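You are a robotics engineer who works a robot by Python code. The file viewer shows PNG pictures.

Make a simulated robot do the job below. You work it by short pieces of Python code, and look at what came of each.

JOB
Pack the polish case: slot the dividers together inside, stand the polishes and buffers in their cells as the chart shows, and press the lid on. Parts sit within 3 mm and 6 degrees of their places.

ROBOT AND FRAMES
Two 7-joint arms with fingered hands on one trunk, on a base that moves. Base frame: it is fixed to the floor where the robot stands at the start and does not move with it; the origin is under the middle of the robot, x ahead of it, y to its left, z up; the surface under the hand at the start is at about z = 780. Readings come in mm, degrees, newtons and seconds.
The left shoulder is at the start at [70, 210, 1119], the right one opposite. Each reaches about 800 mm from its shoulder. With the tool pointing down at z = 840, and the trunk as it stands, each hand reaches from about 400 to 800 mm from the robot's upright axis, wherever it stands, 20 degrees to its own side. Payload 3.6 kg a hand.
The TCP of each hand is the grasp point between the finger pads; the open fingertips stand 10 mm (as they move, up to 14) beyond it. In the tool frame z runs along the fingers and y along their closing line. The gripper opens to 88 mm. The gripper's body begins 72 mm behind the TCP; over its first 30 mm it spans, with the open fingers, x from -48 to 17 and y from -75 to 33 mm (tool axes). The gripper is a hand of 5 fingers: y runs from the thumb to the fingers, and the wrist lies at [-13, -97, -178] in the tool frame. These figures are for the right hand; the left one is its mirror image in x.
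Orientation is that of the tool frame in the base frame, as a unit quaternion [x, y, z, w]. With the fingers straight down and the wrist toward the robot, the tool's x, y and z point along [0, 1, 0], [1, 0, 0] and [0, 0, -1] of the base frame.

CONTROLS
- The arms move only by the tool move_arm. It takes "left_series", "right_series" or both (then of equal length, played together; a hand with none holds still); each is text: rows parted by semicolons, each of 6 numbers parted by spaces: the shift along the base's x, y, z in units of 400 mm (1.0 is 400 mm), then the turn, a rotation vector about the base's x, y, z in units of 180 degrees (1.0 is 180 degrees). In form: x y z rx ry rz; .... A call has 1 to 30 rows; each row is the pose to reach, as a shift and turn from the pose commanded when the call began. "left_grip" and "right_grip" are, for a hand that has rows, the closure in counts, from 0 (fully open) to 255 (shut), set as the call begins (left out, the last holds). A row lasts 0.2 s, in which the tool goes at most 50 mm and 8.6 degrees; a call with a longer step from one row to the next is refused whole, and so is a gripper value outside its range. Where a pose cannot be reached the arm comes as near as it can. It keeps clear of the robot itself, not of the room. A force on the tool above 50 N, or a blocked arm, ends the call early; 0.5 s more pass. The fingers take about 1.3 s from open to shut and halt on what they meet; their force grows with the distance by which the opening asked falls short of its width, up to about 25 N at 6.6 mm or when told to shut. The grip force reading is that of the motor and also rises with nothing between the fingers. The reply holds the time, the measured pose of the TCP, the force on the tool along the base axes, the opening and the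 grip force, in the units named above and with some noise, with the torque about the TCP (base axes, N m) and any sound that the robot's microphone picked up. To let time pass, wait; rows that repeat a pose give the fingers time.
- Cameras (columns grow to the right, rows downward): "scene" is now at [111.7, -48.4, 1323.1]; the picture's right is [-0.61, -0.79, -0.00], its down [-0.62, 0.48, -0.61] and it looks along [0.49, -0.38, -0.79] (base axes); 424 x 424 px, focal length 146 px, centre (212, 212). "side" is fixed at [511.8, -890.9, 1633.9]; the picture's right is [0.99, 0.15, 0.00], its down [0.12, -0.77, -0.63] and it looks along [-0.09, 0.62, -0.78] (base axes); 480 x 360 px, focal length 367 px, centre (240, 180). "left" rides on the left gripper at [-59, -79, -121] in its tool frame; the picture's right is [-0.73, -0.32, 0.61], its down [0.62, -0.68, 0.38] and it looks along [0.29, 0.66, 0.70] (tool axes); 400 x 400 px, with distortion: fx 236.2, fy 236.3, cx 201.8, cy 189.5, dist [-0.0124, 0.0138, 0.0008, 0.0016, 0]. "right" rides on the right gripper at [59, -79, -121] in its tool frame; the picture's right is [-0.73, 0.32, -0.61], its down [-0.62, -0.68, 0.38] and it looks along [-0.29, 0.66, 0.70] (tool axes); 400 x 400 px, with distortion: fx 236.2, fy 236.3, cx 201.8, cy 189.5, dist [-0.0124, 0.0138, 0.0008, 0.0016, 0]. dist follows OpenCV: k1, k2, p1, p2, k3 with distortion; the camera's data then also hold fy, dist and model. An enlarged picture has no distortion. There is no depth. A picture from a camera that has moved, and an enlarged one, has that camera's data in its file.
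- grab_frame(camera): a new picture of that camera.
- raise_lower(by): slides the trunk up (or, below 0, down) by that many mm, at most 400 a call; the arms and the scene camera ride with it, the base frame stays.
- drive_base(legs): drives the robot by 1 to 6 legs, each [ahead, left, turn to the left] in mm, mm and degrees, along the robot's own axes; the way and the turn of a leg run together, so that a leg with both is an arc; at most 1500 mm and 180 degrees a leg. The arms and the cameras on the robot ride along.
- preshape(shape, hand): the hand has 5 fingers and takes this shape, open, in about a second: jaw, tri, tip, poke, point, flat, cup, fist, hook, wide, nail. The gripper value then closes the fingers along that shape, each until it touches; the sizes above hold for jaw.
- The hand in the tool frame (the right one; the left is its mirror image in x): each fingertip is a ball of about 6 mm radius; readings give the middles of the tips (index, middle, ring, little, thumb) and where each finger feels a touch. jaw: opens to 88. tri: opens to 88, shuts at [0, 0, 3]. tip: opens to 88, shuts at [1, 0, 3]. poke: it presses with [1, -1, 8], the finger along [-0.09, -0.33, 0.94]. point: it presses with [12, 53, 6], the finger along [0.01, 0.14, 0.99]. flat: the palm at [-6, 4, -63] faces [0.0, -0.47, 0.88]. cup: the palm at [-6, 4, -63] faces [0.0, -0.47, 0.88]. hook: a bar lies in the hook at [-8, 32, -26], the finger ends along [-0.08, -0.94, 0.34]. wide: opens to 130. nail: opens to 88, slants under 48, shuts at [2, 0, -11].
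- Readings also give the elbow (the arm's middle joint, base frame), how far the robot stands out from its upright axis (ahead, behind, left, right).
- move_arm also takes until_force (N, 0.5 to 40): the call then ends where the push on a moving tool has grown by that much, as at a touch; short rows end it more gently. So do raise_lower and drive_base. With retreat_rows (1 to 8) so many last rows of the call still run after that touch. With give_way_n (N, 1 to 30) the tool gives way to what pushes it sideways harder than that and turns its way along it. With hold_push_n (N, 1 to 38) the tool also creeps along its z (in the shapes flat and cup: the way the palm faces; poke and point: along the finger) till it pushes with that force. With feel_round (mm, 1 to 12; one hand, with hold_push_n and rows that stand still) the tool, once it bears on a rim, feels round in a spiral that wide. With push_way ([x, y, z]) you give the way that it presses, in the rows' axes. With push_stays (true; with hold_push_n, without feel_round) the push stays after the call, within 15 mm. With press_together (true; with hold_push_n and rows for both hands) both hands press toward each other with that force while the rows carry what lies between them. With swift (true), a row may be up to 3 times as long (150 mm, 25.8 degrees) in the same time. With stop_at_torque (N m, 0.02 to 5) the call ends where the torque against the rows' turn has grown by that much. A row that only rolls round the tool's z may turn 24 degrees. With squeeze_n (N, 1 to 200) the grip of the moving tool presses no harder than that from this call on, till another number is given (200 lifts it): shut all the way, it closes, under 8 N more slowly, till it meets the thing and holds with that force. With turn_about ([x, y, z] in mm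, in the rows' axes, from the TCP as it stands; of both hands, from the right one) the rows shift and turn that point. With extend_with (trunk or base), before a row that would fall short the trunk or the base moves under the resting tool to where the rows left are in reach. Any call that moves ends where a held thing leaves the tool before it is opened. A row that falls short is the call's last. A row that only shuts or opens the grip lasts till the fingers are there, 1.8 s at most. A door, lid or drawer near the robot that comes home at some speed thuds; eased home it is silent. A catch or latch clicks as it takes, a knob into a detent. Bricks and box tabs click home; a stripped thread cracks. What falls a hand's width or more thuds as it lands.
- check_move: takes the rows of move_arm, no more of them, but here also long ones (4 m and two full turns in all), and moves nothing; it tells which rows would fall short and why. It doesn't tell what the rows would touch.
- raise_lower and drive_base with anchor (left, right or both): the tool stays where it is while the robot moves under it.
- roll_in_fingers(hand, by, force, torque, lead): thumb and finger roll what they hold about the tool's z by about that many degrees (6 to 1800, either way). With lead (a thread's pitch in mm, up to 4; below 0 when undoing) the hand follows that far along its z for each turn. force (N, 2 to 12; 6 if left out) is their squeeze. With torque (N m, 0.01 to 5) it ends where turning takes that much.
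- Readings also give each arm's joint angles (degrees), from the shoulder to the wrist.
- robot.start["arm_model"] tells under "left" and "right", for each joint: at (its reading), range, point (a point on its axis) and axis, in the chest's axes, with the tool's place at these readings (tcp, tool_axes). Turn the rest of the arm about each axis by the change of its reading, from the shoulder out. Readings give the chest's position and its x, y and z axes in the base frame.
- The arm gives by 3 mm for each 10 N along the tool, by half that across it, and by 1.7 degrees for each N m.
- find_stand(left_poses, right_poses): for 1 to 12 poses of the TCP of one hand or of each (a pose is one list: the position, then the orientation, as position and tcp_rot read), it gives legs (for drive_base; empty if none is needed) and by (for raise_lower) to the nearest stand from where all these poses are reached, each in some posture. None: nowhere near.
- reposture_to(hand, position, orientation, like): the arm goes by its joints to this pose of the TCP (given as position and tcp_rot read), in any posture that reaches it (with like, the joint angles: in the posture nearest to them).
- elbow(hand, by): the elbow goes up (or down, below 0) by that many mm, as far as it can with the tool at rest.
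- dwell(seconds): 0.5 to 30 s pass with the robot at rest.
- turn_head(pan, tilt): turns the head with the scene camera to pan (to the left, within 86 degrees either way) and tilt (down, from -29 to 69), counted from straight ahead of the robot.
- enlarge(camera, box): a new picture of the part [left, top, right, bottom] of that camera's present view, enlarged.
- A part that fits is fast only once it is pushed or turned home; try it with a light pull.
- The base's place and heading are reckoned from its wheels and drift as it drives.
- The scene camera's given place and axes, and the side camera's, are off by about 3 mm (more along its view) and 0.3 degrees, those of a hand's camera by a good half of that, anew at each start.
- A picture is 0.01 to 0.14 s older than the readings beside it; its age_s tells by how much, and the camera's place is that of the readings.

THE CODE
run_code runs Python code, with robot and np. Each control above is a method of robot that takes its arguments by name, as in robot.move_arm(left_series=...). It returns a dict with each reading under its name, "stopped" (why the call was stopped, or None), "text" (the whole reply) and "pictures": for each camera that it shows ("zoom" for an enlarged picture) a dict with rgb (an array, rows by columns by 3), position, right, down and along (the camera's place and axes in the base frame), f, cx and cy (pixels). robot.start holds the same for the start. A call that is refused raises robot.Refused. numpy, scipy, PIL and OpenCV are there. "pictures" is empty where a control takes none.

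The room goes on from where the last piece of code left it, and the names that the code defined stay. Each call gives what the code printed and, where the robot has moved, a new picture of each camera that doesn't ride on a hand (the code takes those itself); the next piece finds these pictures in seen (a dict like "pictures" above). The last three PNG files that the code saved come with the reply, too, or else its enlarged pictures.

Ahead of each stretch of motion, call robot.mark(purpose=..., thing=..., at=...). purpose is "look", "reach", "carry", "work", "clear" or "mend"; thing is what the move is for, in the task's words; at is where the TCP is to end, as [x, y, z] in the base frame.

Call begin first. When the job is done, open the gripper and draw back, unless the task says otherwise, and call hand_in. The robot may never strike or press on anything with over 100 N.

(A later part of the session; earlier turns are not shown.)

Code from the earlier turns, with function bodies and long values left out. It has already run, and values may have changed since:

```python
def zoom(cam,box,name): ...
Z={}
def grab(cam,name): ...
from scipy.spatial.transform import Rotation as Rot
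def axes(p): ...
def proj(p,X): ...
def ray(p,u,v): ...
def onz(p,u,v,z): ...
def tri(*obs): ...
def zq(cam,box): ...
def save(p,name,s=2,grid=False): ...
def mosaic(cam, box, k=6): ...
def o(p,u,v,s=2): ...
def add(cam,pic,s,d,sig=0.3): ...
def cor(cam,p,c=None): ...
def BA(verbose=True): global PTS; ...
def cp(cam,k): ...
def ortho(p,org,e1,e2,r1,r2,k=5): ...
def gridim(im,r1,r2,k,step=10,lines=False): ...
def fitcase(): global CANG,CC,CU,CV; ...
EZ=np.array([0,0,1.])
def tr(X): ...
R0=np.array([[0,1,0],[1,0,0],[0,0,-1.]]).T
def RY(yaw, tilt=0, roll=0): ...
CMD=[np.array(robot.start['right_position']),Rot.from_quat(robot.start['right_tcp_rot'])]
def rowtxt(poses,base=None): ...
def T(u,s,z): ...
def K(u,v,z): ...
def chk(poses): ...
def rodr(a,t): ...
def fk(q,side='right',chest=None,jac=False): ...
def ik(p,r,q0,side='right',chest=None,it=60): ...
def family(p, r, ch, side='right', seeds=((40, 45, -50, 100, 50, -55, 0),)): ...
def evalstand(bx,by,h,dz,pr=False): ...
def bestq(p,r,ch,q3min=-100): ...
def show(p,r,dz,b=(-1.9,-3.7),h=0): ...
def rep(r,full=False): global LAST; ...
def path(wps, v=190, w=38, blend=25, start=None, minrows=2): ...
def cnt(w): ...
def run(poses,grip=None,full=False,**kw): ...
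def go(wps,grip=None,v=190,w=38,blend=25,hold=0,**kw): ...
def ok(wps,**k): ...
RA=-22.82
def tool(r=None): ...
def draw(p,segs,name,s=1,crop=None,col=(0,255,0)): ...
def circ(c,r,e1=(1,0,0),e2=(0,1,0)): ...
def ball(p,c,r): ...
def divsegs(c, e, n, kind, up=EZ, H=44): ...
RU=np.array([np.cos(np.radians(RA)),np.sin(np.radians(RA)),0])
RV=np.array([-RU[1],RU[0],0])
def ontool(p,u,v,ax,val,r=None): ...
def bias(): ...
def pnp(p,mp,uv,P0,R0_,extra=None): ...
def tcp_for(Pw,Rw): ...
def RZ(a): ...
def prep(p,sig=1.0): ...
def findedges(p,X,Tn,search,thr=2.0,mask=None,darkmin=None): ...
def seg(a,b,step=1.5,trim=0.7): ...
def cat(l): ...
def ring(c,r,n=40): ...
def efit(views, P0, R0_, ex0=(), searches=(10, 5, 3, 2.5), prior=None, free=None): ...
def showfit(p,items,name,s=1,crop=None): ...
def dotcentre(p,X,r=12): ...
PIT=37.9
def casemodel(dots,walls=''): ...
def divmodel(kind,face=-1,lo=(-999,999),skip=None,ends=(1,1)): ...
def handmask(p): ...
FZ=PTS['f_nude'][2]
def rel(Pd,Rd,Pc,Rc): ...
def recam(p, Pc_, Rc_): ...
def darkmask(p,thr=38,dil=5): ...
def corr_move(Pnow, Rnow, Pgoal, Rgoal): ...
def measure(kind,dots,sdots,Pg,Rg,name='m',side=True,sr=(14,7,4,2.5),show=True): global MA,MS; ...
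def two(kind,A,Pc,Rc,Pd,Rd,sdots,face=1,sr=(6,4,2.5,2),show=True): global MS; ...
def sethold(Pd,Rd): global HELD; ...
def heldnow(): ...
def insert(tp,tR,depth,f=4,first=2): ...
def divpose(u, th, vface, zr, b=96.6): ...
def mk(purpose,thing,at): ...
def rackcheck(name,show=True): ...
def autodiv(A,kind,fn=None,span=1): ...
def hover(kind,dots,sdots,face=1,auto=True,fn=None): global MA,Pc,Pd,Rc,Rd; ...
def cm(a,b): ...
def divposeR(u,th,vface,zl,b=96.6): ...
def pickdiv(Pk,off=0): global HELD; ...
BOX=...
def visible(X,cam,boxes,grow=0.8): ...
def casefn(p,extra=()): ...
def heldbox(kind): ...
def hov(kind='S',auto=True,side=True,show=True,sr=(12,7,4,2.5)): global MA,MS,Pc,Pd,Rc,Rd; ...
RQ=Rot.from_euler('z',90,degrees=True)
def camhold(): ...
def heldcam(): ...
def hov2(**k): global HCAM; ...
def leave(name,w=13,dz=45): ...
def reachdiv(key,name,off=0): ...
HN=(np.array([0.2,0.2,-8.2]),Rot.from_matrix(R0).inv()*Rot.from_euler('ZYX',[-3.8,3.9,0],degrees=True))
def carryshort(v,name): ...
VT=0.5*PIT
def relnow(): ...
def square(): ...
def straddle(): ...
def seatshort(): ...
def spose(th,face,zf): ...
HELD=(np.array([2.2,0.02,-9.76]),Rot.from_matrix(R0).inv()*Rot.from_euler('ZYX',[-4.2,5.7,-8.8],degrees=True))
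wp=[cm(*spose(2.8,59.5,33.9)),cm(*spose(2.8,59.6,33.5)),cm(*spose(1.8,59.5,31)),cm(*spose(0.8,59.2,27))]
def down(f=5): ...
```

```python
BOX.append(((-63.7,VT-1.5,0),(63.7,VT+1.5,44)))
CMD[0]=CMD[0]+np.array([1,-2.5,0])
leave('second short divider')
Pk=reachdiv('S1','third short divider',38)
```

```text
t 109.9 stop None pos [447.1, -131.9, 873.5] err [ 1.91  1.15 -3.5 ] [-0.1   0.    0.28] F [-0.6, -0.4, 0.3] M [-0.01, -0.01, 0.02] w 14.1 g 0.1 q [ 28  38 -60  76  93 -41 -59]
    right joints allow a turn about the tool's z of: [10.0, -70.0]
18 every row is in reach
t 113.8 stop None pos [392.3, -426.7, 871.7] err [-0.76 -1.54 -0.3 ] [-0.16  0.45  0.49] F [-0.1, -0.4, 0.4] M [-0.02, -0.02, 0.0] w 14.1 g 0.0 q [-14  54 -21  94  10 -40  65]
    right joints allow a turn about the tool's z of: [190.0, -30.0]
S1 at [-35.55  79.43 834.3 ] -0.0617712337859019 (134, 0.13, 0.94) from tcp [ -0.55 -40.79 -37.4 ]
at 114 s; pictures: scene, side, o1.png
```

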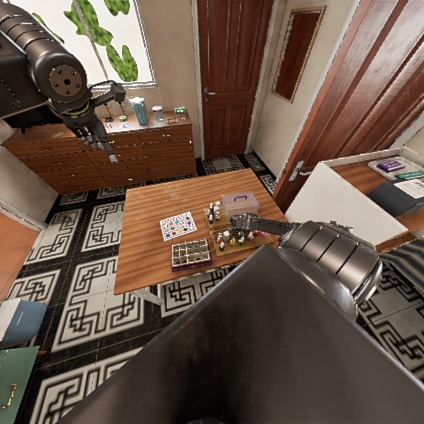

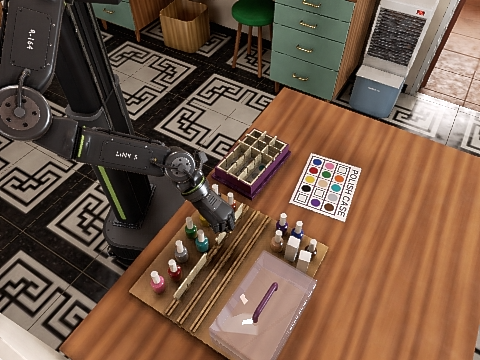

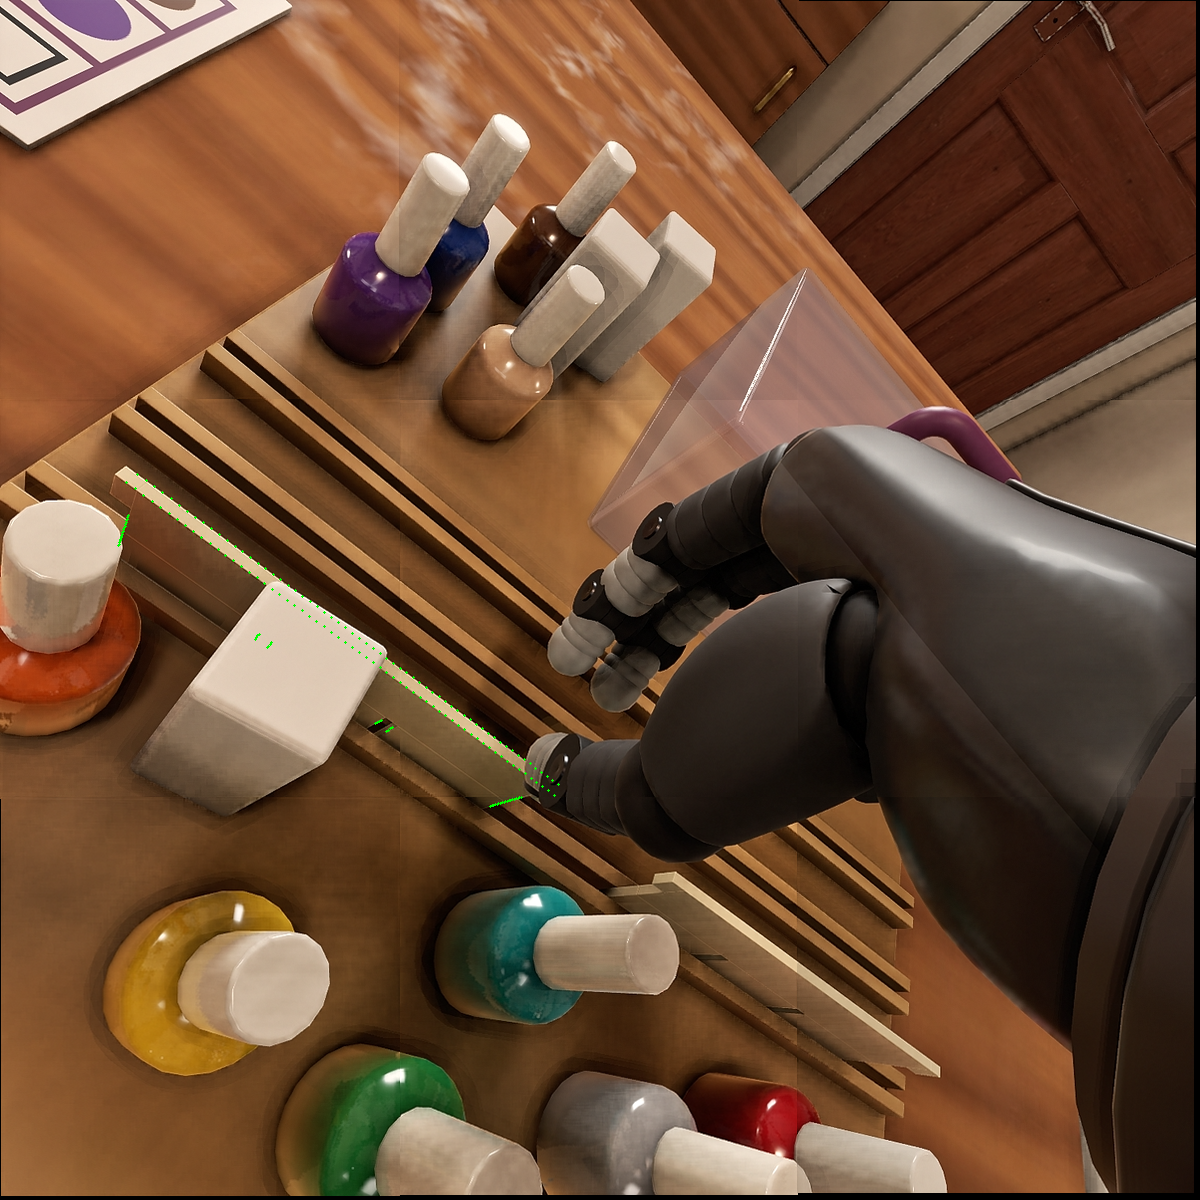

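```python
def pickdiv(Pk,off=0):
    global HELD
    r=go([(np.r_[(Pk+RU*0.8-RV*off)[:2],826.7],RY(RA))],v=90)
    r=run([tuple(CMD)]*2,grip=255,squeeze_n=8); print(tr(r['right_position']),r['right_fingertips'])
    HELD=(HN[0]+HN[1].apply([0,off,0]),HN[1])
def carryshort(v,name,h=7):
    mk('carry',name,K(0,v,833))
    tp,tR=tcp_for(K(0,v,FZ+44+44+h)-np.array([0,1,0]),RZ(CANG+90))
    wp=[(np.r_[CMD[0][:2],850],CMD[1]),(np.r_[CMD[0][:2],940],CMD[1]),(np.r_[tp[:2],940],tR),(tp,tR)]
    if ok(wp):
        r=go(wp,v=150,blend=[5,20,20],hold=3); print(r['right_fingertips'])
pickdiv(T(-35.2,79.5,835),38)
VT=-0.5*PIT
carryshort(VT,'third short divider',10)
hov(); HCAM=camhold()
```

```text
t 115.0 stop None pos [393.7, -424.6, 825.0] err [-0.12 -0.21 -1.7 ] [-0.16  0.45  0.65] F [-0.8, 0.7, 0.5] M [-0.03, 0.03, 0.02] w 14.1 g 0.0 q [-10  48 -24  84   6 -34  62]
    right joints allow a turn about the tool's z of: [150.0, -30.0]
t 116.4 stop None pos [393.6, -425.0, 825.1] err [-0.22 -0.61 -1.6 ] [-0.16  0.45  0.39] F [0.8, -0.1, -0.6] M [0.0, 0.01, 0.02] w 0.0 g 8.4 q [-10  48 -24  84   6 -34  62]
    right_mean force: [0.03, 0.16, 0.29]
    right_touch: [[7.2, 1.1, 2.3], [-7.4, 1.1, 3.3], -, -, [0.0, -1.5, 3.0]]
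    right joints allow a turn about the tool's z of: [150.0, -30.0]
[-34.46 118.14 825.1 ] [[7.2, 5.0, 3.2], [-7.0, 5.1, 4.1], [-20.8, -6.1, -49.6], [-30.2, -7.0, -54.1], [0.3, -6.5, 1.6]]
19 every row is in reach
t 121.2 stop None pos [462.7, -185.0, 887.8] err [-0.09 -0.01  0.68] [ 0.13 -0.04  0.16] F [-0.7, 0.3, -0.1] M [-0.01, -0.01, 0.01] w 0.0 g 8.2 q [ 30  46 -63  80  92 -36 -60]
    right_mean force: [0.17, -0.39, -0.28]
    right_touch: [[7.4, 1.3, 3.1], [-7.9, 0.0, 3.2], -, -, [-0.3, -3.8, 3.3]]
    right joints allow a turn about the tool's z of: [10.0, -140.0]
[[7.2, 5.0, 3.2], [-7.7, 4.0, 2.7], [-20.4, -4.0, -55.0], [-31.1, -4.7, -59.3], [-0.9, -7.4, 3.2]]
case [ 437.66 -149.15  797.85] -0.04788987641245342 [ 0.07 -0.07  0.01] (311, 0.25, 0.99)
hand [  2.02 -23.22  97.03] [ 1.73 -1.03 -1.62] (218, 0.22, 0.92)
side case [ 0.13  0.48 -0.04] (179, 0.16, 0.96)
two  [  1.89 -23.09  96.82] [ 1.63 -0.94 -1.7 ] (302, 0.27, 0.93)
 bottom ends [-55.48 -23.97  51.1 ] [ 61.83 -20.69  54.59]
held [36.71  0.56 -6.97] [-2.37  2.99 -1.66]
at 121 s; pictures: scene, side, o1.png, o2.png
```

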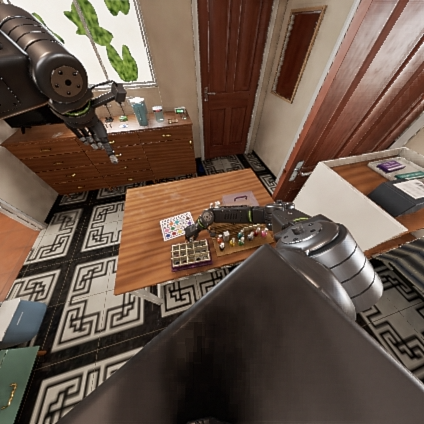

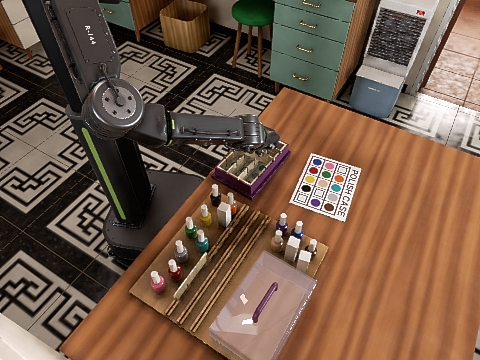

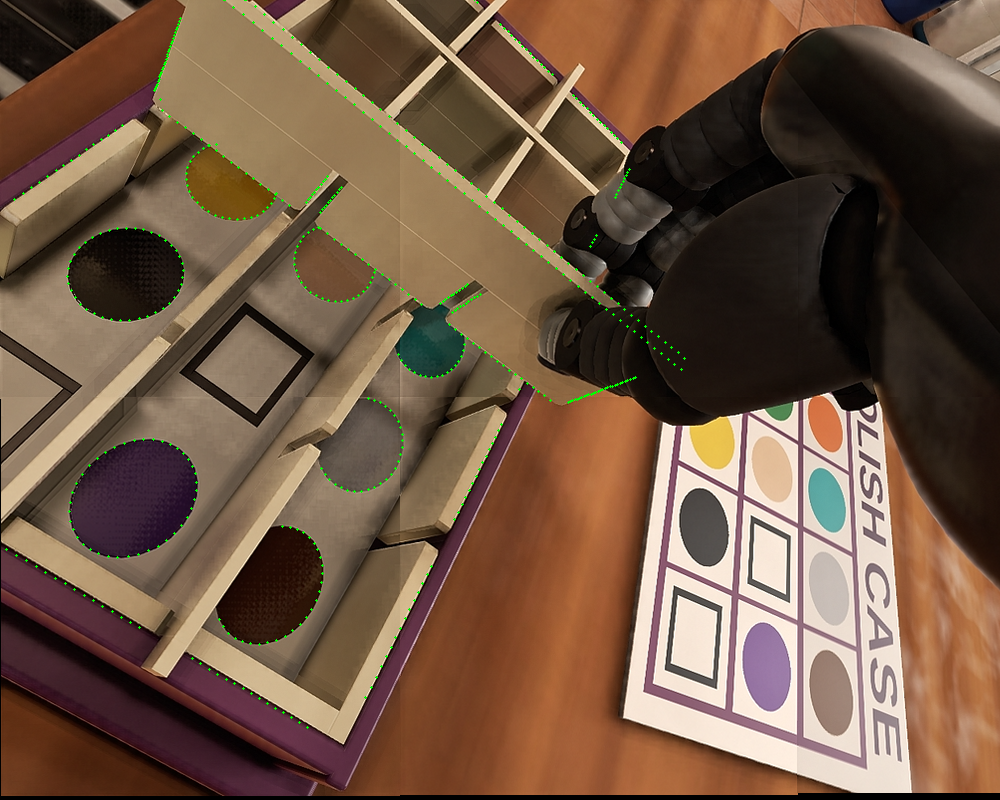

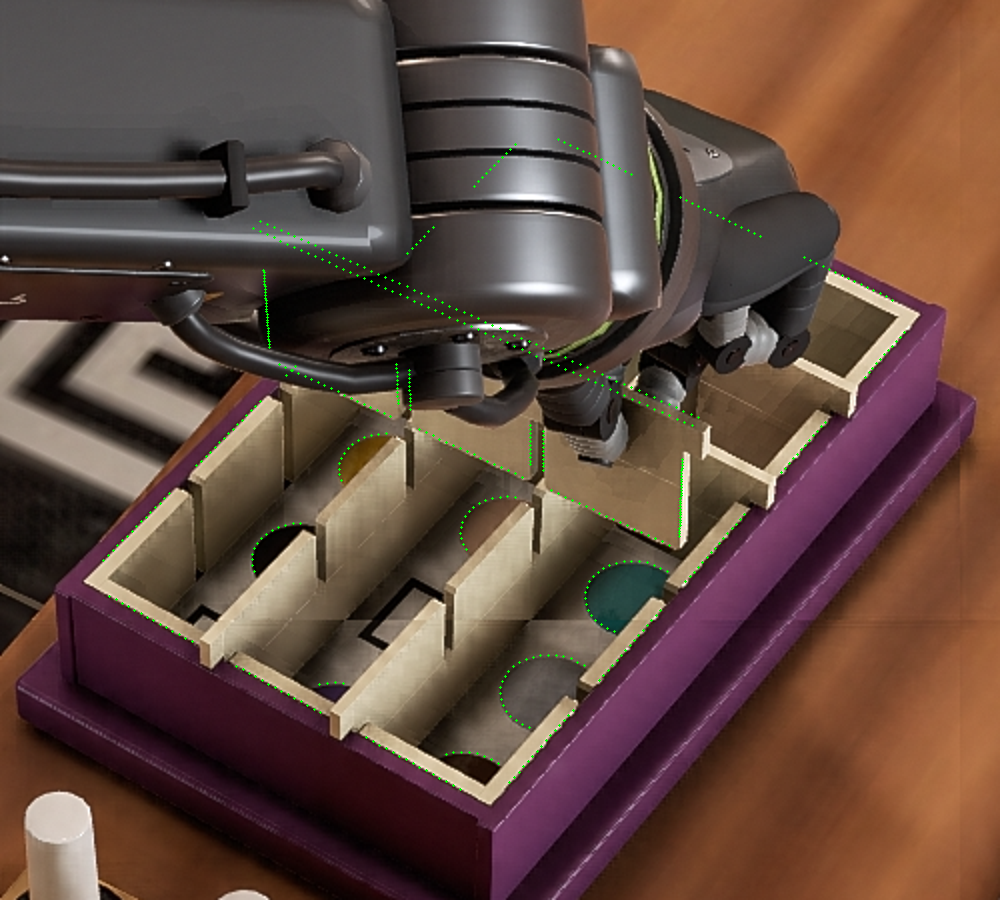

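```python
def square():
    wp=[cm(*spose(2,58.3,48.2))]
    r=run(path(wp,v=25,w=7)+wp); hov2()
def dip():
    wp=[cm(*spose(2,58.2,47.8)),cm(*spose(2,58.2,36)),cm(*spose(2,59.3,34.6))]
    r=run(wp[:1]+path(wp[1:2],v=22,start=wp[0])+wp[2:],until_force=3); hov2()
def good():
    a,b=relnow(); return abs(a[0]+b[0])/2<2.5 and max(abs(a[1]-VT),abs(b[1]-VT))<2.2
square()
if good(): dip()
```

```text
t 122.0 stop None pos [462.4, -182.7, 879.7] err [ 0.91 -1.72 -0.89] [-0.2  -0.33  0.24] F [0.6, 0.1, 0.2] M [-0.02, 0.01, -0.01] w 0.0 g 8.6 q [ 31  45 -64  80  88 -34 -56]
    right_touch: [[6.6, 1.0, 2.6], [-6.7, -0.5, 2.4], -, -, [-1.6, -3.0, 3.3]]
    right joints allow a turn about the tool's z of: [10.0, -140.0]
case [ 438.37 -147.83  796.82] -0.16444929002841663 [ 0.05 -0.08 -0.  ] (326, 0.28, 0.88)
hand [ -0.1  -20.2   89.86] [ 0.51 -0.21 -2.12] (211, 0.15, 0.9)
side case [ 0.13  0.47 -0.04] (165, 0.16, 0.97)
two  [ -0.13 -20.12  89.74] [ 0.47 -0.14 -2.14] (318, 0.22, 0.94)
 bottom ends [-57.15 -20.48  43.58] [ 60.16 -19.52  47.96]
held [37.25  2.06 -7.33] [-2.11  2.7  -1.39]
t 124.1 stop None pos [462.1, -177.8, 865.8] err [ 1.96  1.53 -1.49] [-0.39 -0.1   0.14] F [1.2, -0.2, 1.3] M [-0.02, 0.0, 0.03] w 0.0 g 8.3 q [ 30  43 -65  78  87 -33 -56]
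    right_touch: [[7.2, 0.5, 3.1], [-6.6, 0.4, 2.9], -, -, [-0.7, -2.7, 2.4]]
    right joints allow a turn about the tool's z of: [10.0, -130.0]
case [ 438.01 -149.65  796.11] -0.06798409446512729 [ 0.03 -0.07 -0.  ] (274, 0.19, 0.96)
hand [ -1.51 -17.51  77.19] [ 1.85  0.46 -0.65] (198, 0.24, 0.95)
side case [ 0.13  0.5  -0.03] (158, 0.13, 0.97)
two  [ -1.59 -17.37  76.99] [ 1.8   0.58 -0.71] (298, 0.29, 0.94)
 bottom ends [-59.7  -19.65  32.27] [ 57.63 -15.94  33.72]
held [35.85 -1.64 -7.75] [-0.1   3.01 -0.14]
at 124 s; pictures: scene, side, o1.png, o2.png
```

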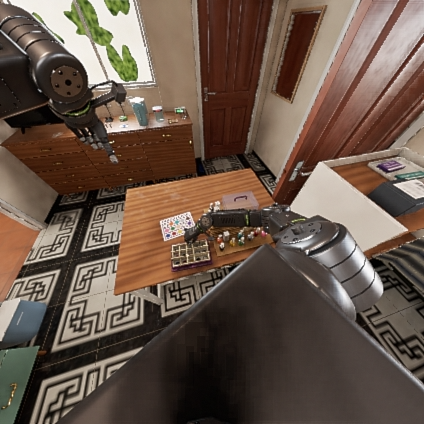

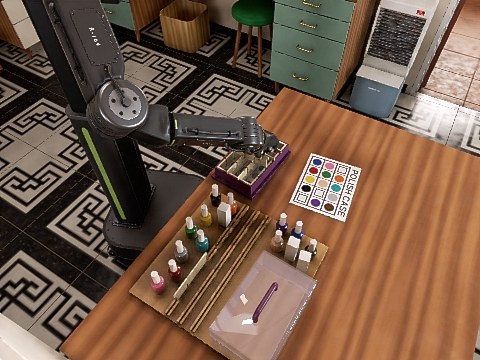

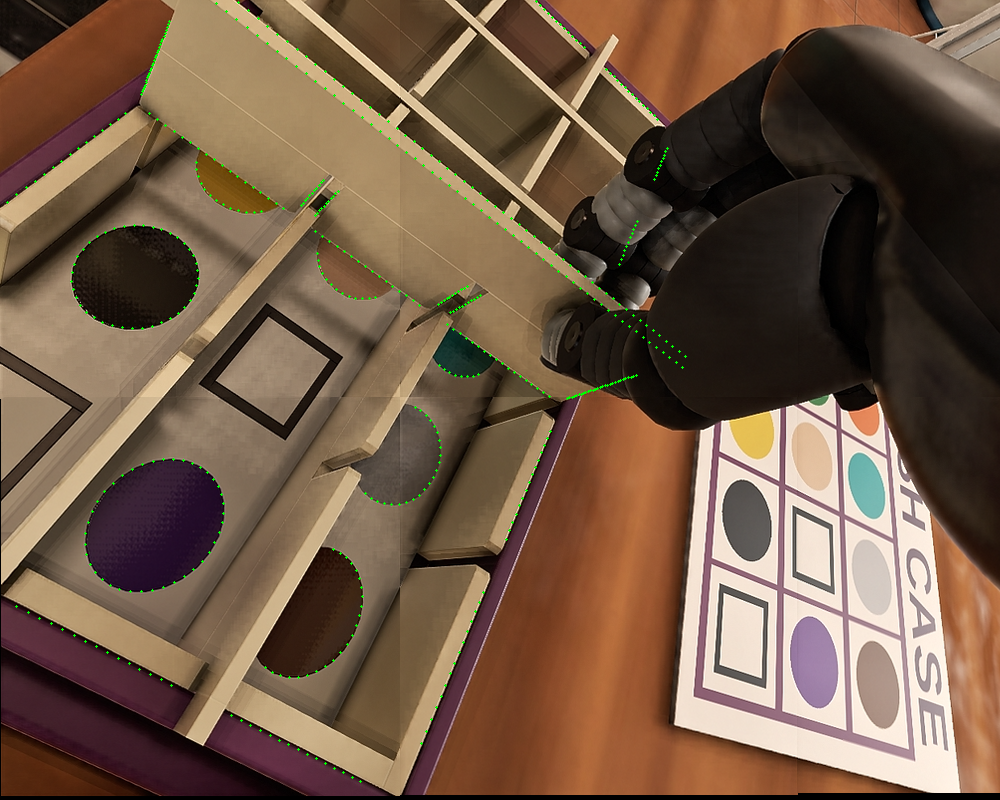

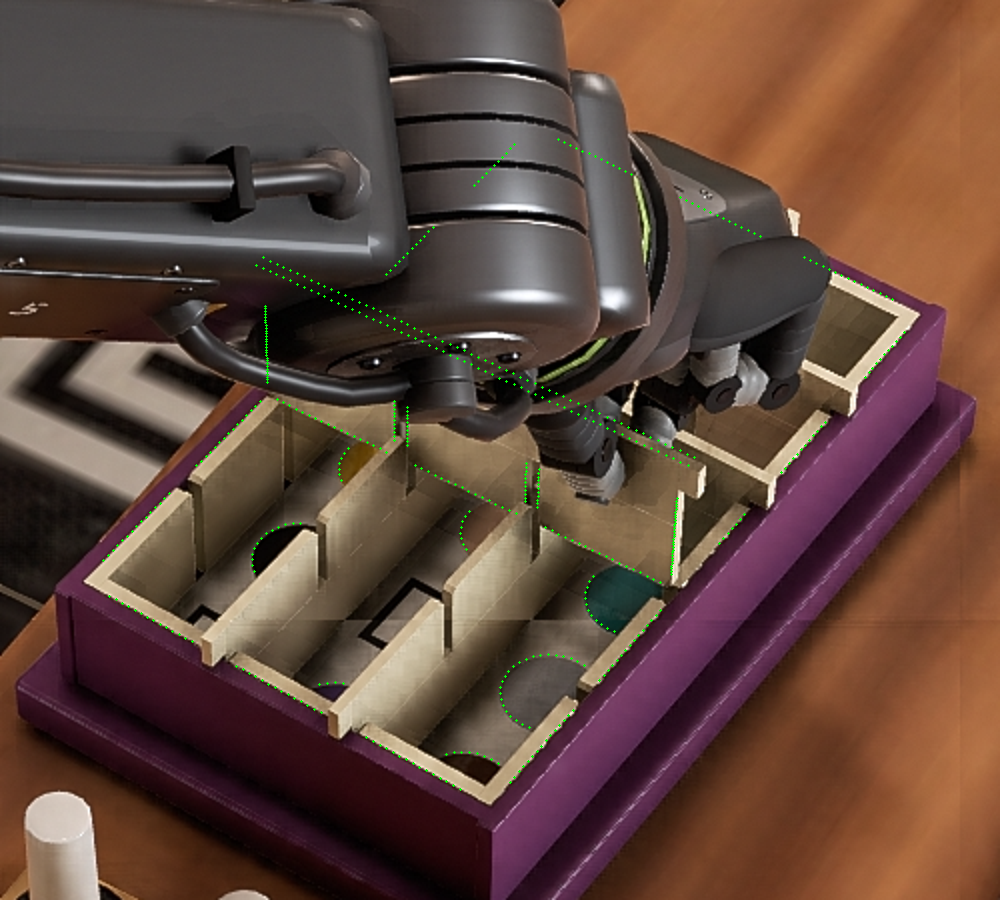

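```python
p=CMD[0]-CV*2.2+CU*0.4+EZ*0.3
r=run([(p,CMD[1])]*2,until_force=4); hov2()
```

```text
t 125.0 stop None pos [460.6, -181.6, 865.9] err [ 1.1  -0.13 -1.69] [-0.39 -0.1   0.14] F [1.7, -0.6, -0.1] M [0.03, 0.03, -0.01] w 0.0 g 8.0 q [ 30  43 -64  78  88 -33 -56]
    right_touch: [[7.4, 1.3, 3.2], [-6.9, 0.7, 2.6], -, -, [-1.5, -2.5, 3.6]]
    right joints allow a turn about the tool's z of: [10.0, -130.0]
case [ 437.6  -147.8   797.69] -0.05793417155455305 [ 0.09 -0.01  0.01] (298, 0.24, 0.85)
hand [ -1.32 -19.74  76.82] [ 0.71 -1.02 -0.39] (199, 0.25, 0.97)
side case [ 0.13  0.48 -0.03] (160, 0.14, 0.97)
two  [ -1.34 -19.66  76.7 ] [ 0.7  -0.96 -0.37] (304, 0.26, 0.96)
 bottom ends [-59.76 -19.63  32.32] [ 57.63 -18.21  33.09]
held [36.93  1.65 -8.8 ] [-1.19  1.44  0.23]
at 125 s; pictures: scene, side, o1.png, o2.png
```

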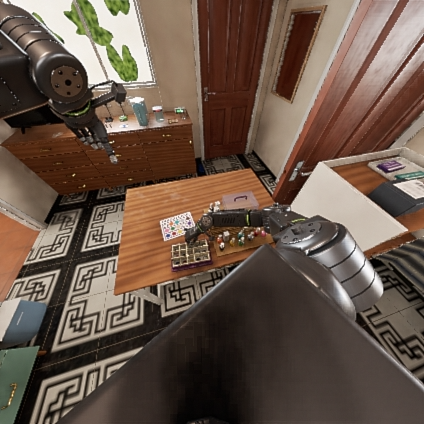

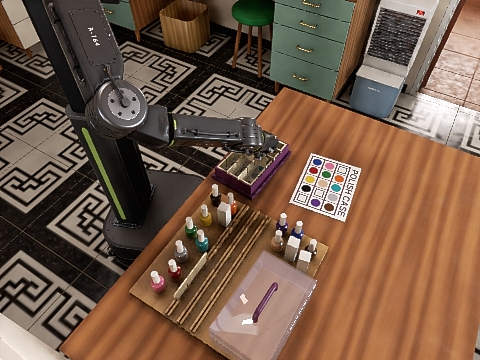

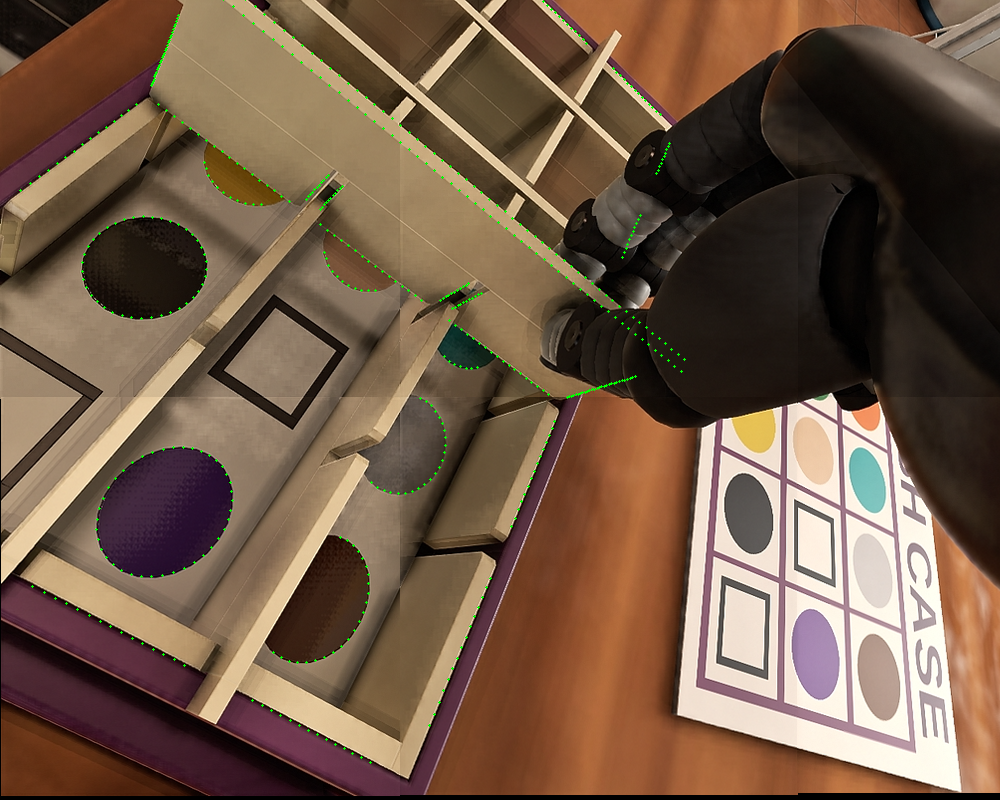

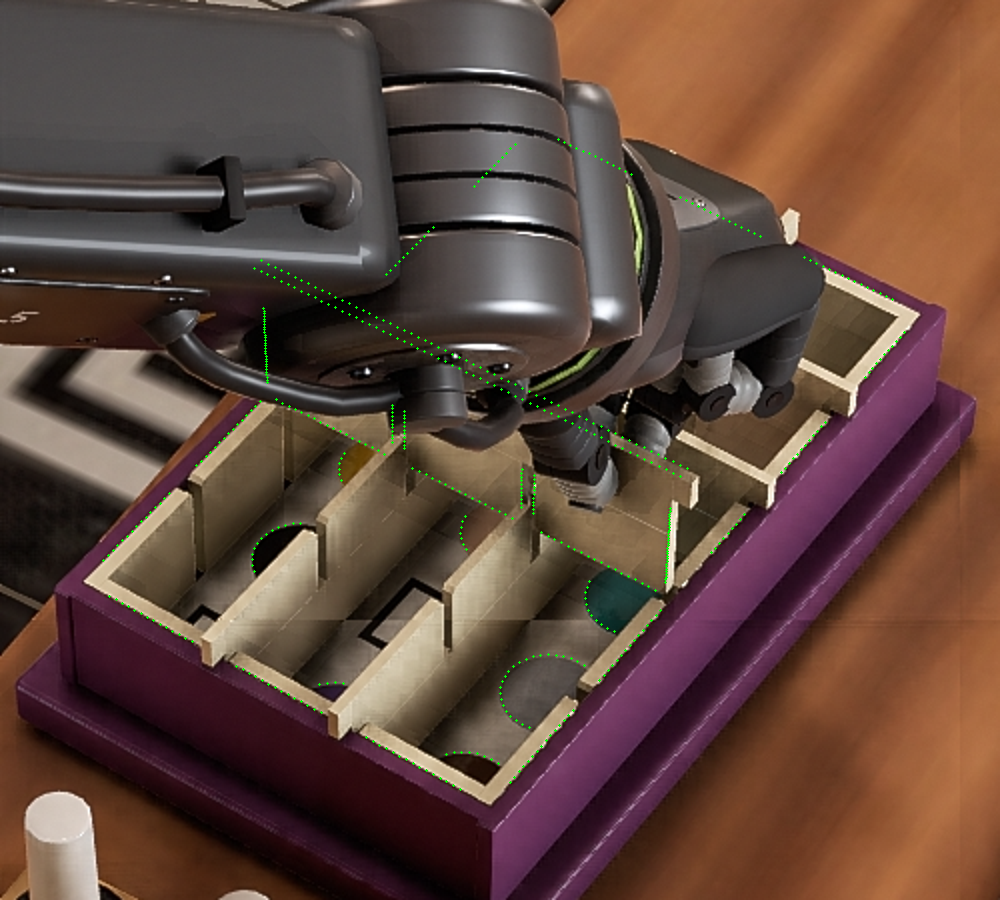

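```python
p0,R_0=CMD[0].copy(),CMD[1]; dR=Rot.from_rotvec(CV*np.radians(-0.7))
p=p0+CU*1.3+CV*0.1
r=run([(p+EZ*0.3,R_0),(p+EZ*0.3,dR*R_0),(p-EZ*2,dR*R_0),(p-EZ*5,dR*R_0)],until_force=4); hov2()
```

```text
t 126.3 stop None pos [462.4, -181.1, 862.1] err [ 1.69  0.87 -0.49] [ 0.08 -0.33  0.12] F [-1.5, 0.2, 2.6] M [0.03, 0.01, -0.04] w 0.0 g 8.4 q [ 29  43 -64  77  88 -33 -58]
    right_touch: [[6.9, 1.2, 2.9], [-7.1, -0.7, 3.0], -, -, [-0.8, -0.7, 2.9]]
    right joints allow a turn about the tool's z of: [10.0, -130.0]
case [ 436.28 -148.93  796.94] -0.16732278004367473 [ 0.08 -0.05  0.  ] (258, 0.2, 0.96)
hand [  0.63 -20.25  73.11] [ 0.22 -3.12  0.84] (72, 0.63, 0.62)
side case [ 0.14  0.5  -0.03] (155, 0.14, 0.99)
two  [  0.52 -20.08  73.1 ] [ 0.32 -3.48  0.67] (116, 0.74, 0.71)
 bottom ends [-58.7  -17.79  29.87] [ 58.69 -17.05  28.5 ]
held [37.22 -1.56 -8.87] [-1.73 -0.54  1.91]
at 126 s; pictures: scene, side, o1.png, o2.png
```

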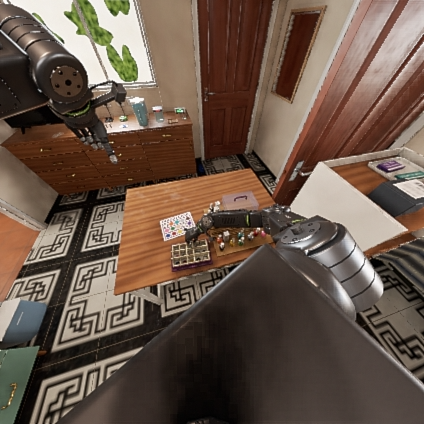

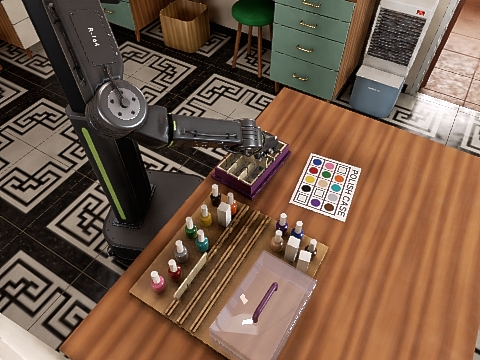

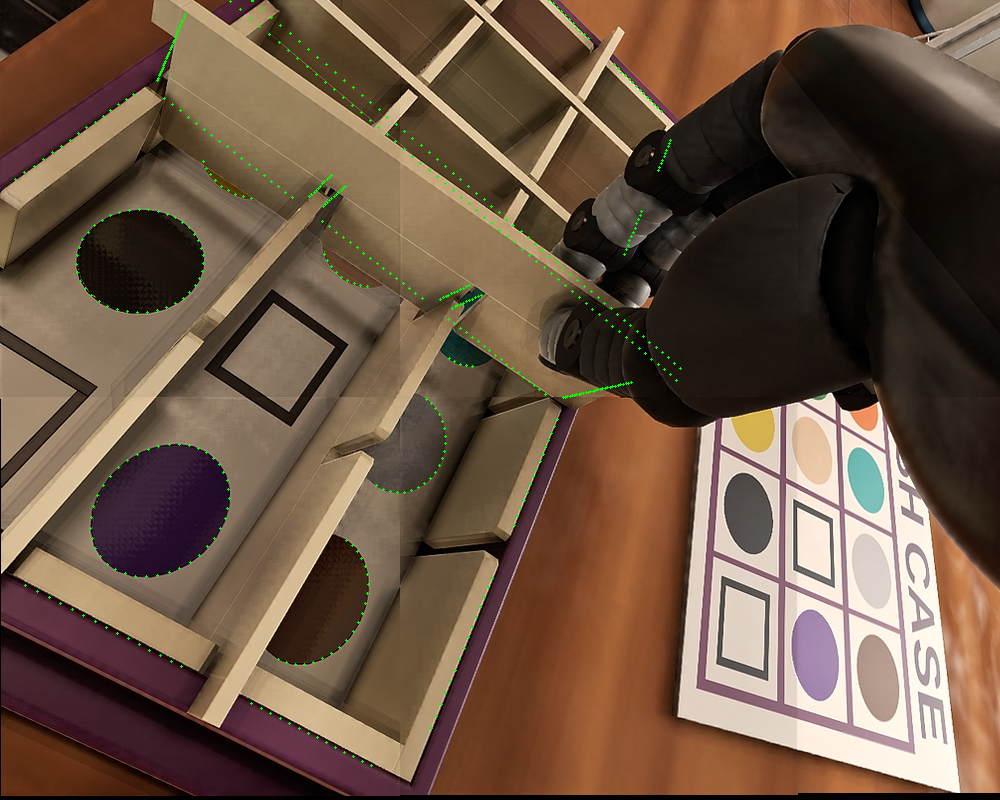

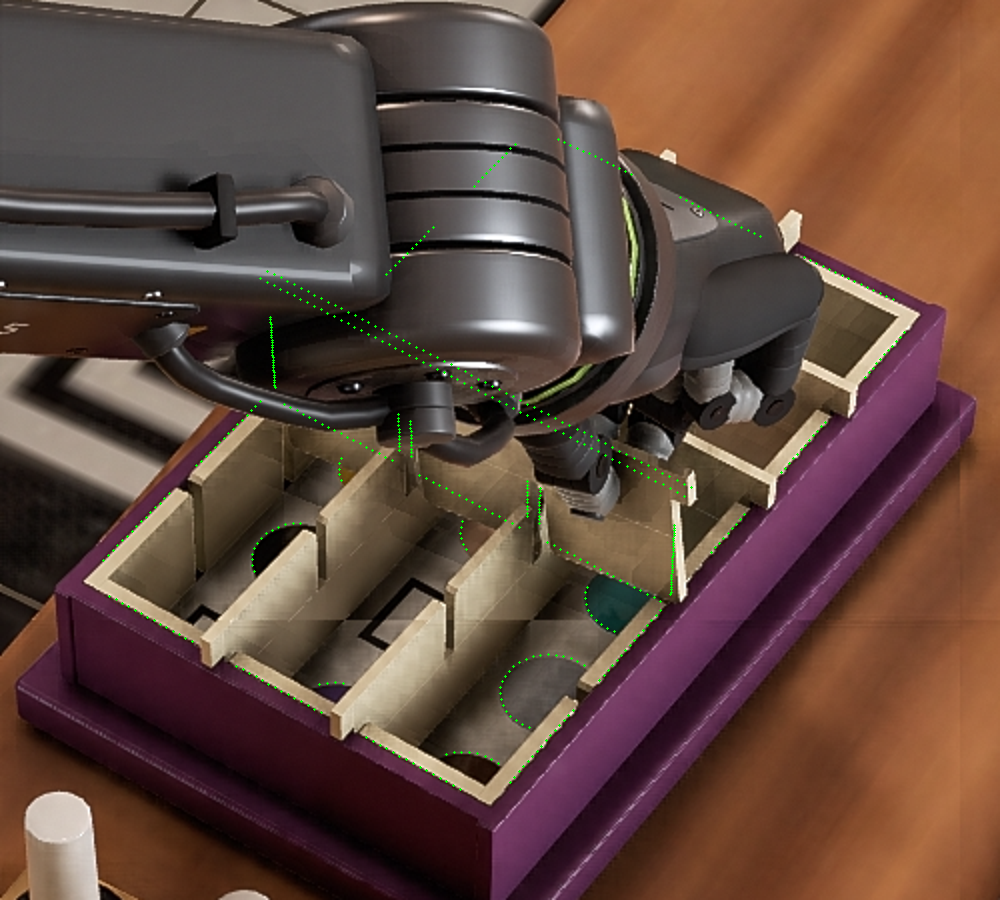

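```python
HELD=(np.array([37.5,0.0,-3.5]),Rot.from_matrix(R0).inv()*Rot.from_euler('ZYX',[-1.5,2,-8],degrees=True))
hov(); HCAM=camhold()
Z['zz']=mosaic('right',[150,235,216.6,301.6]); save(Z['zz'],'o3',2)
```

```text
case [ 436.31 -148.83  796.9 ] -0.15131349269813904 [ 0.03 -0.01  0.  ] (265, 0.21, 0.85)
hand [ -1.84 -18.86  68.86] [-0.02  0.24 -8.13] (208, 0.29, 0.83)
side case [ 0.15  0.51 -0.03] (144, 0.13, 0.98)
two  [ -2.06 -18.82  68.77] [-0.21  0.21 -8.36] (277, 0.31, 0.91)
 bottom ends [-53.73 -18.82  16.7 ] [ 62.42 -19.18  33.77]
held [39.84 -0.24 -4.51] [-2.17  3.22 -7.13]
at 126 s; pictures: o1.png, o2.png, o3.png
```

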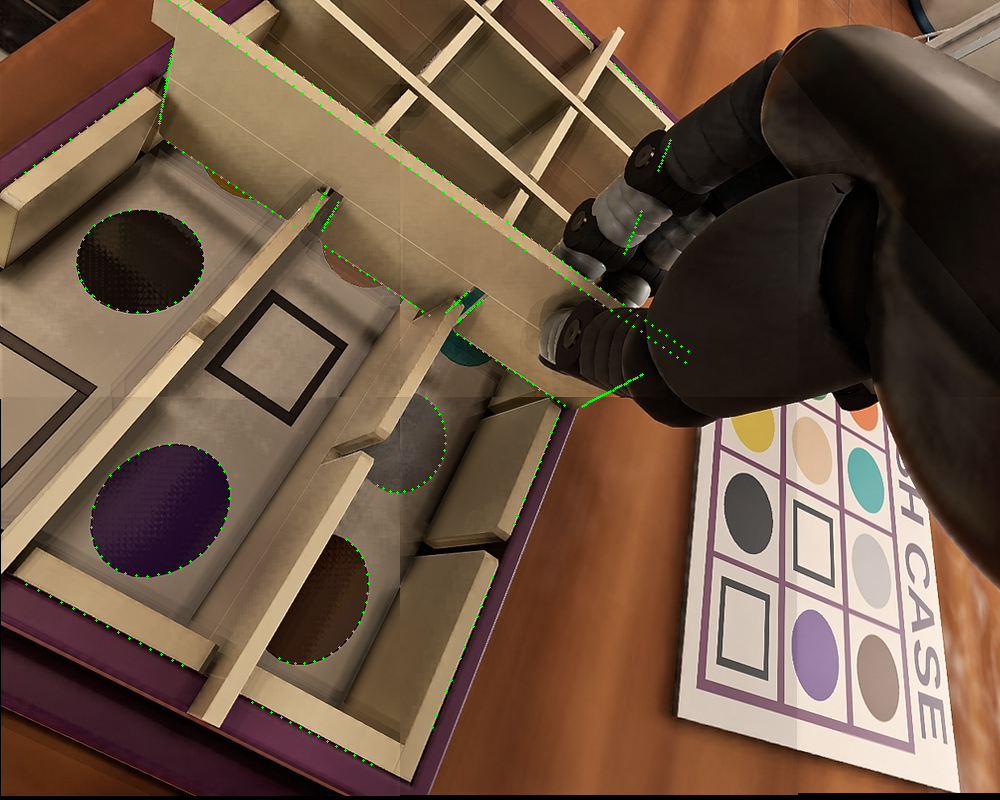

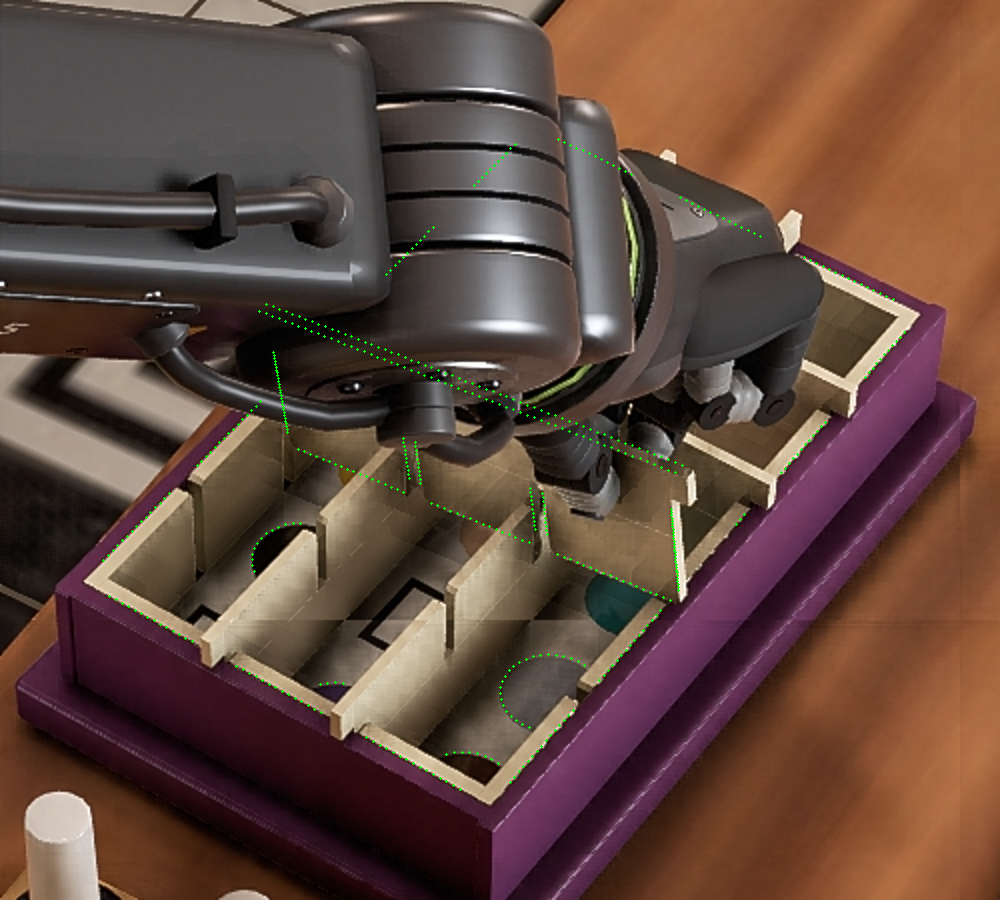

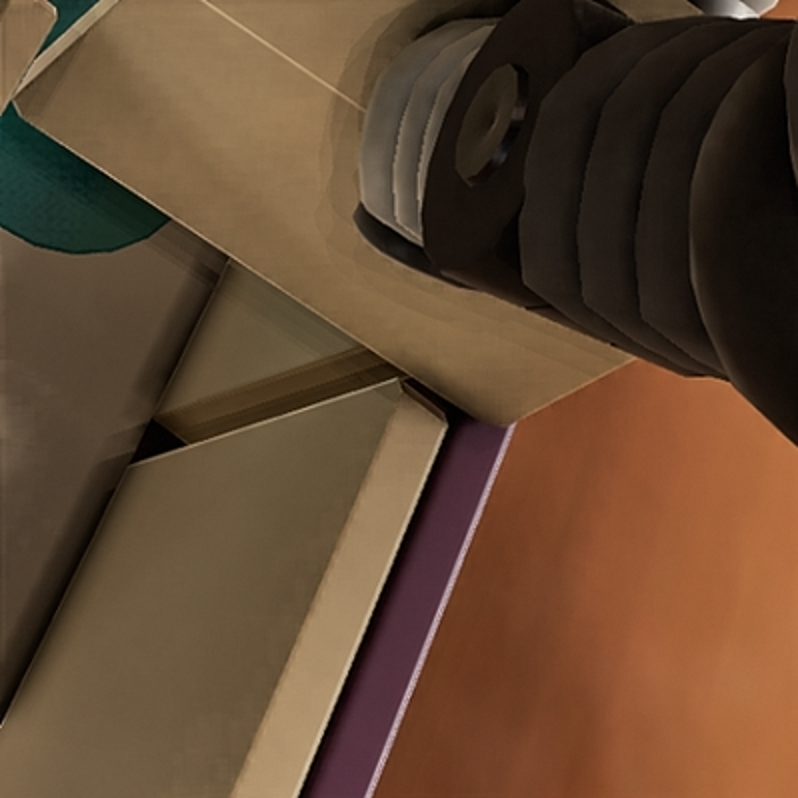

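```python
mk('mend','third short divider',K(38,VT,833))
wp=[cm(*spose(3.0,59.6,34.0))]
r=run(path(wp,v=20,w=8)+wp,until_force=4); hov2()
```

```text
t 127.8 stop None pos [460.7, -180.3, 865.4] err [1.29 0.98 0.42] [-0.38 -0.09 -0.07] F [0.7, -0.3, -0.9] M [-0.02, 0.02, -0.02] w 0.0 g 7.5 q [ 30  41 -62  74  94 -38 -61]
    right_touch: [[7.1, 0.7, 3.7], [-6.4, -0.5, 2.8], -, -, [-0.9, -2.1, 3.1]]
    right joints allow a turn about the tool's z of: [10.0, -70.0]
case [ 437.29 -149.68  796.89] -0.05877220014793295 [0.03 0.   0.  ] (273, 0.21, 0.98)
hand [ -2.11 -18.58  73.98] [ 0.03  0.53 -2.21] (211, 0.24, 0.91)
side case [ 0.12  0.49 -0.03] (152, 0.14, 0.98)
two  [ -2.2  -18.59  73.96] [-0.07  0.53 -2.3 ] (292, 0.31, 0.9)
 bottom ends [-59.09 -18.95  27.65] [ 58.22 -19.05  32.36]
held [37.2  -0.47 -2.86] [-1.97  3.24 -6.42]
at 128 s; pictures: scene, side, o1.png, o2.png
```

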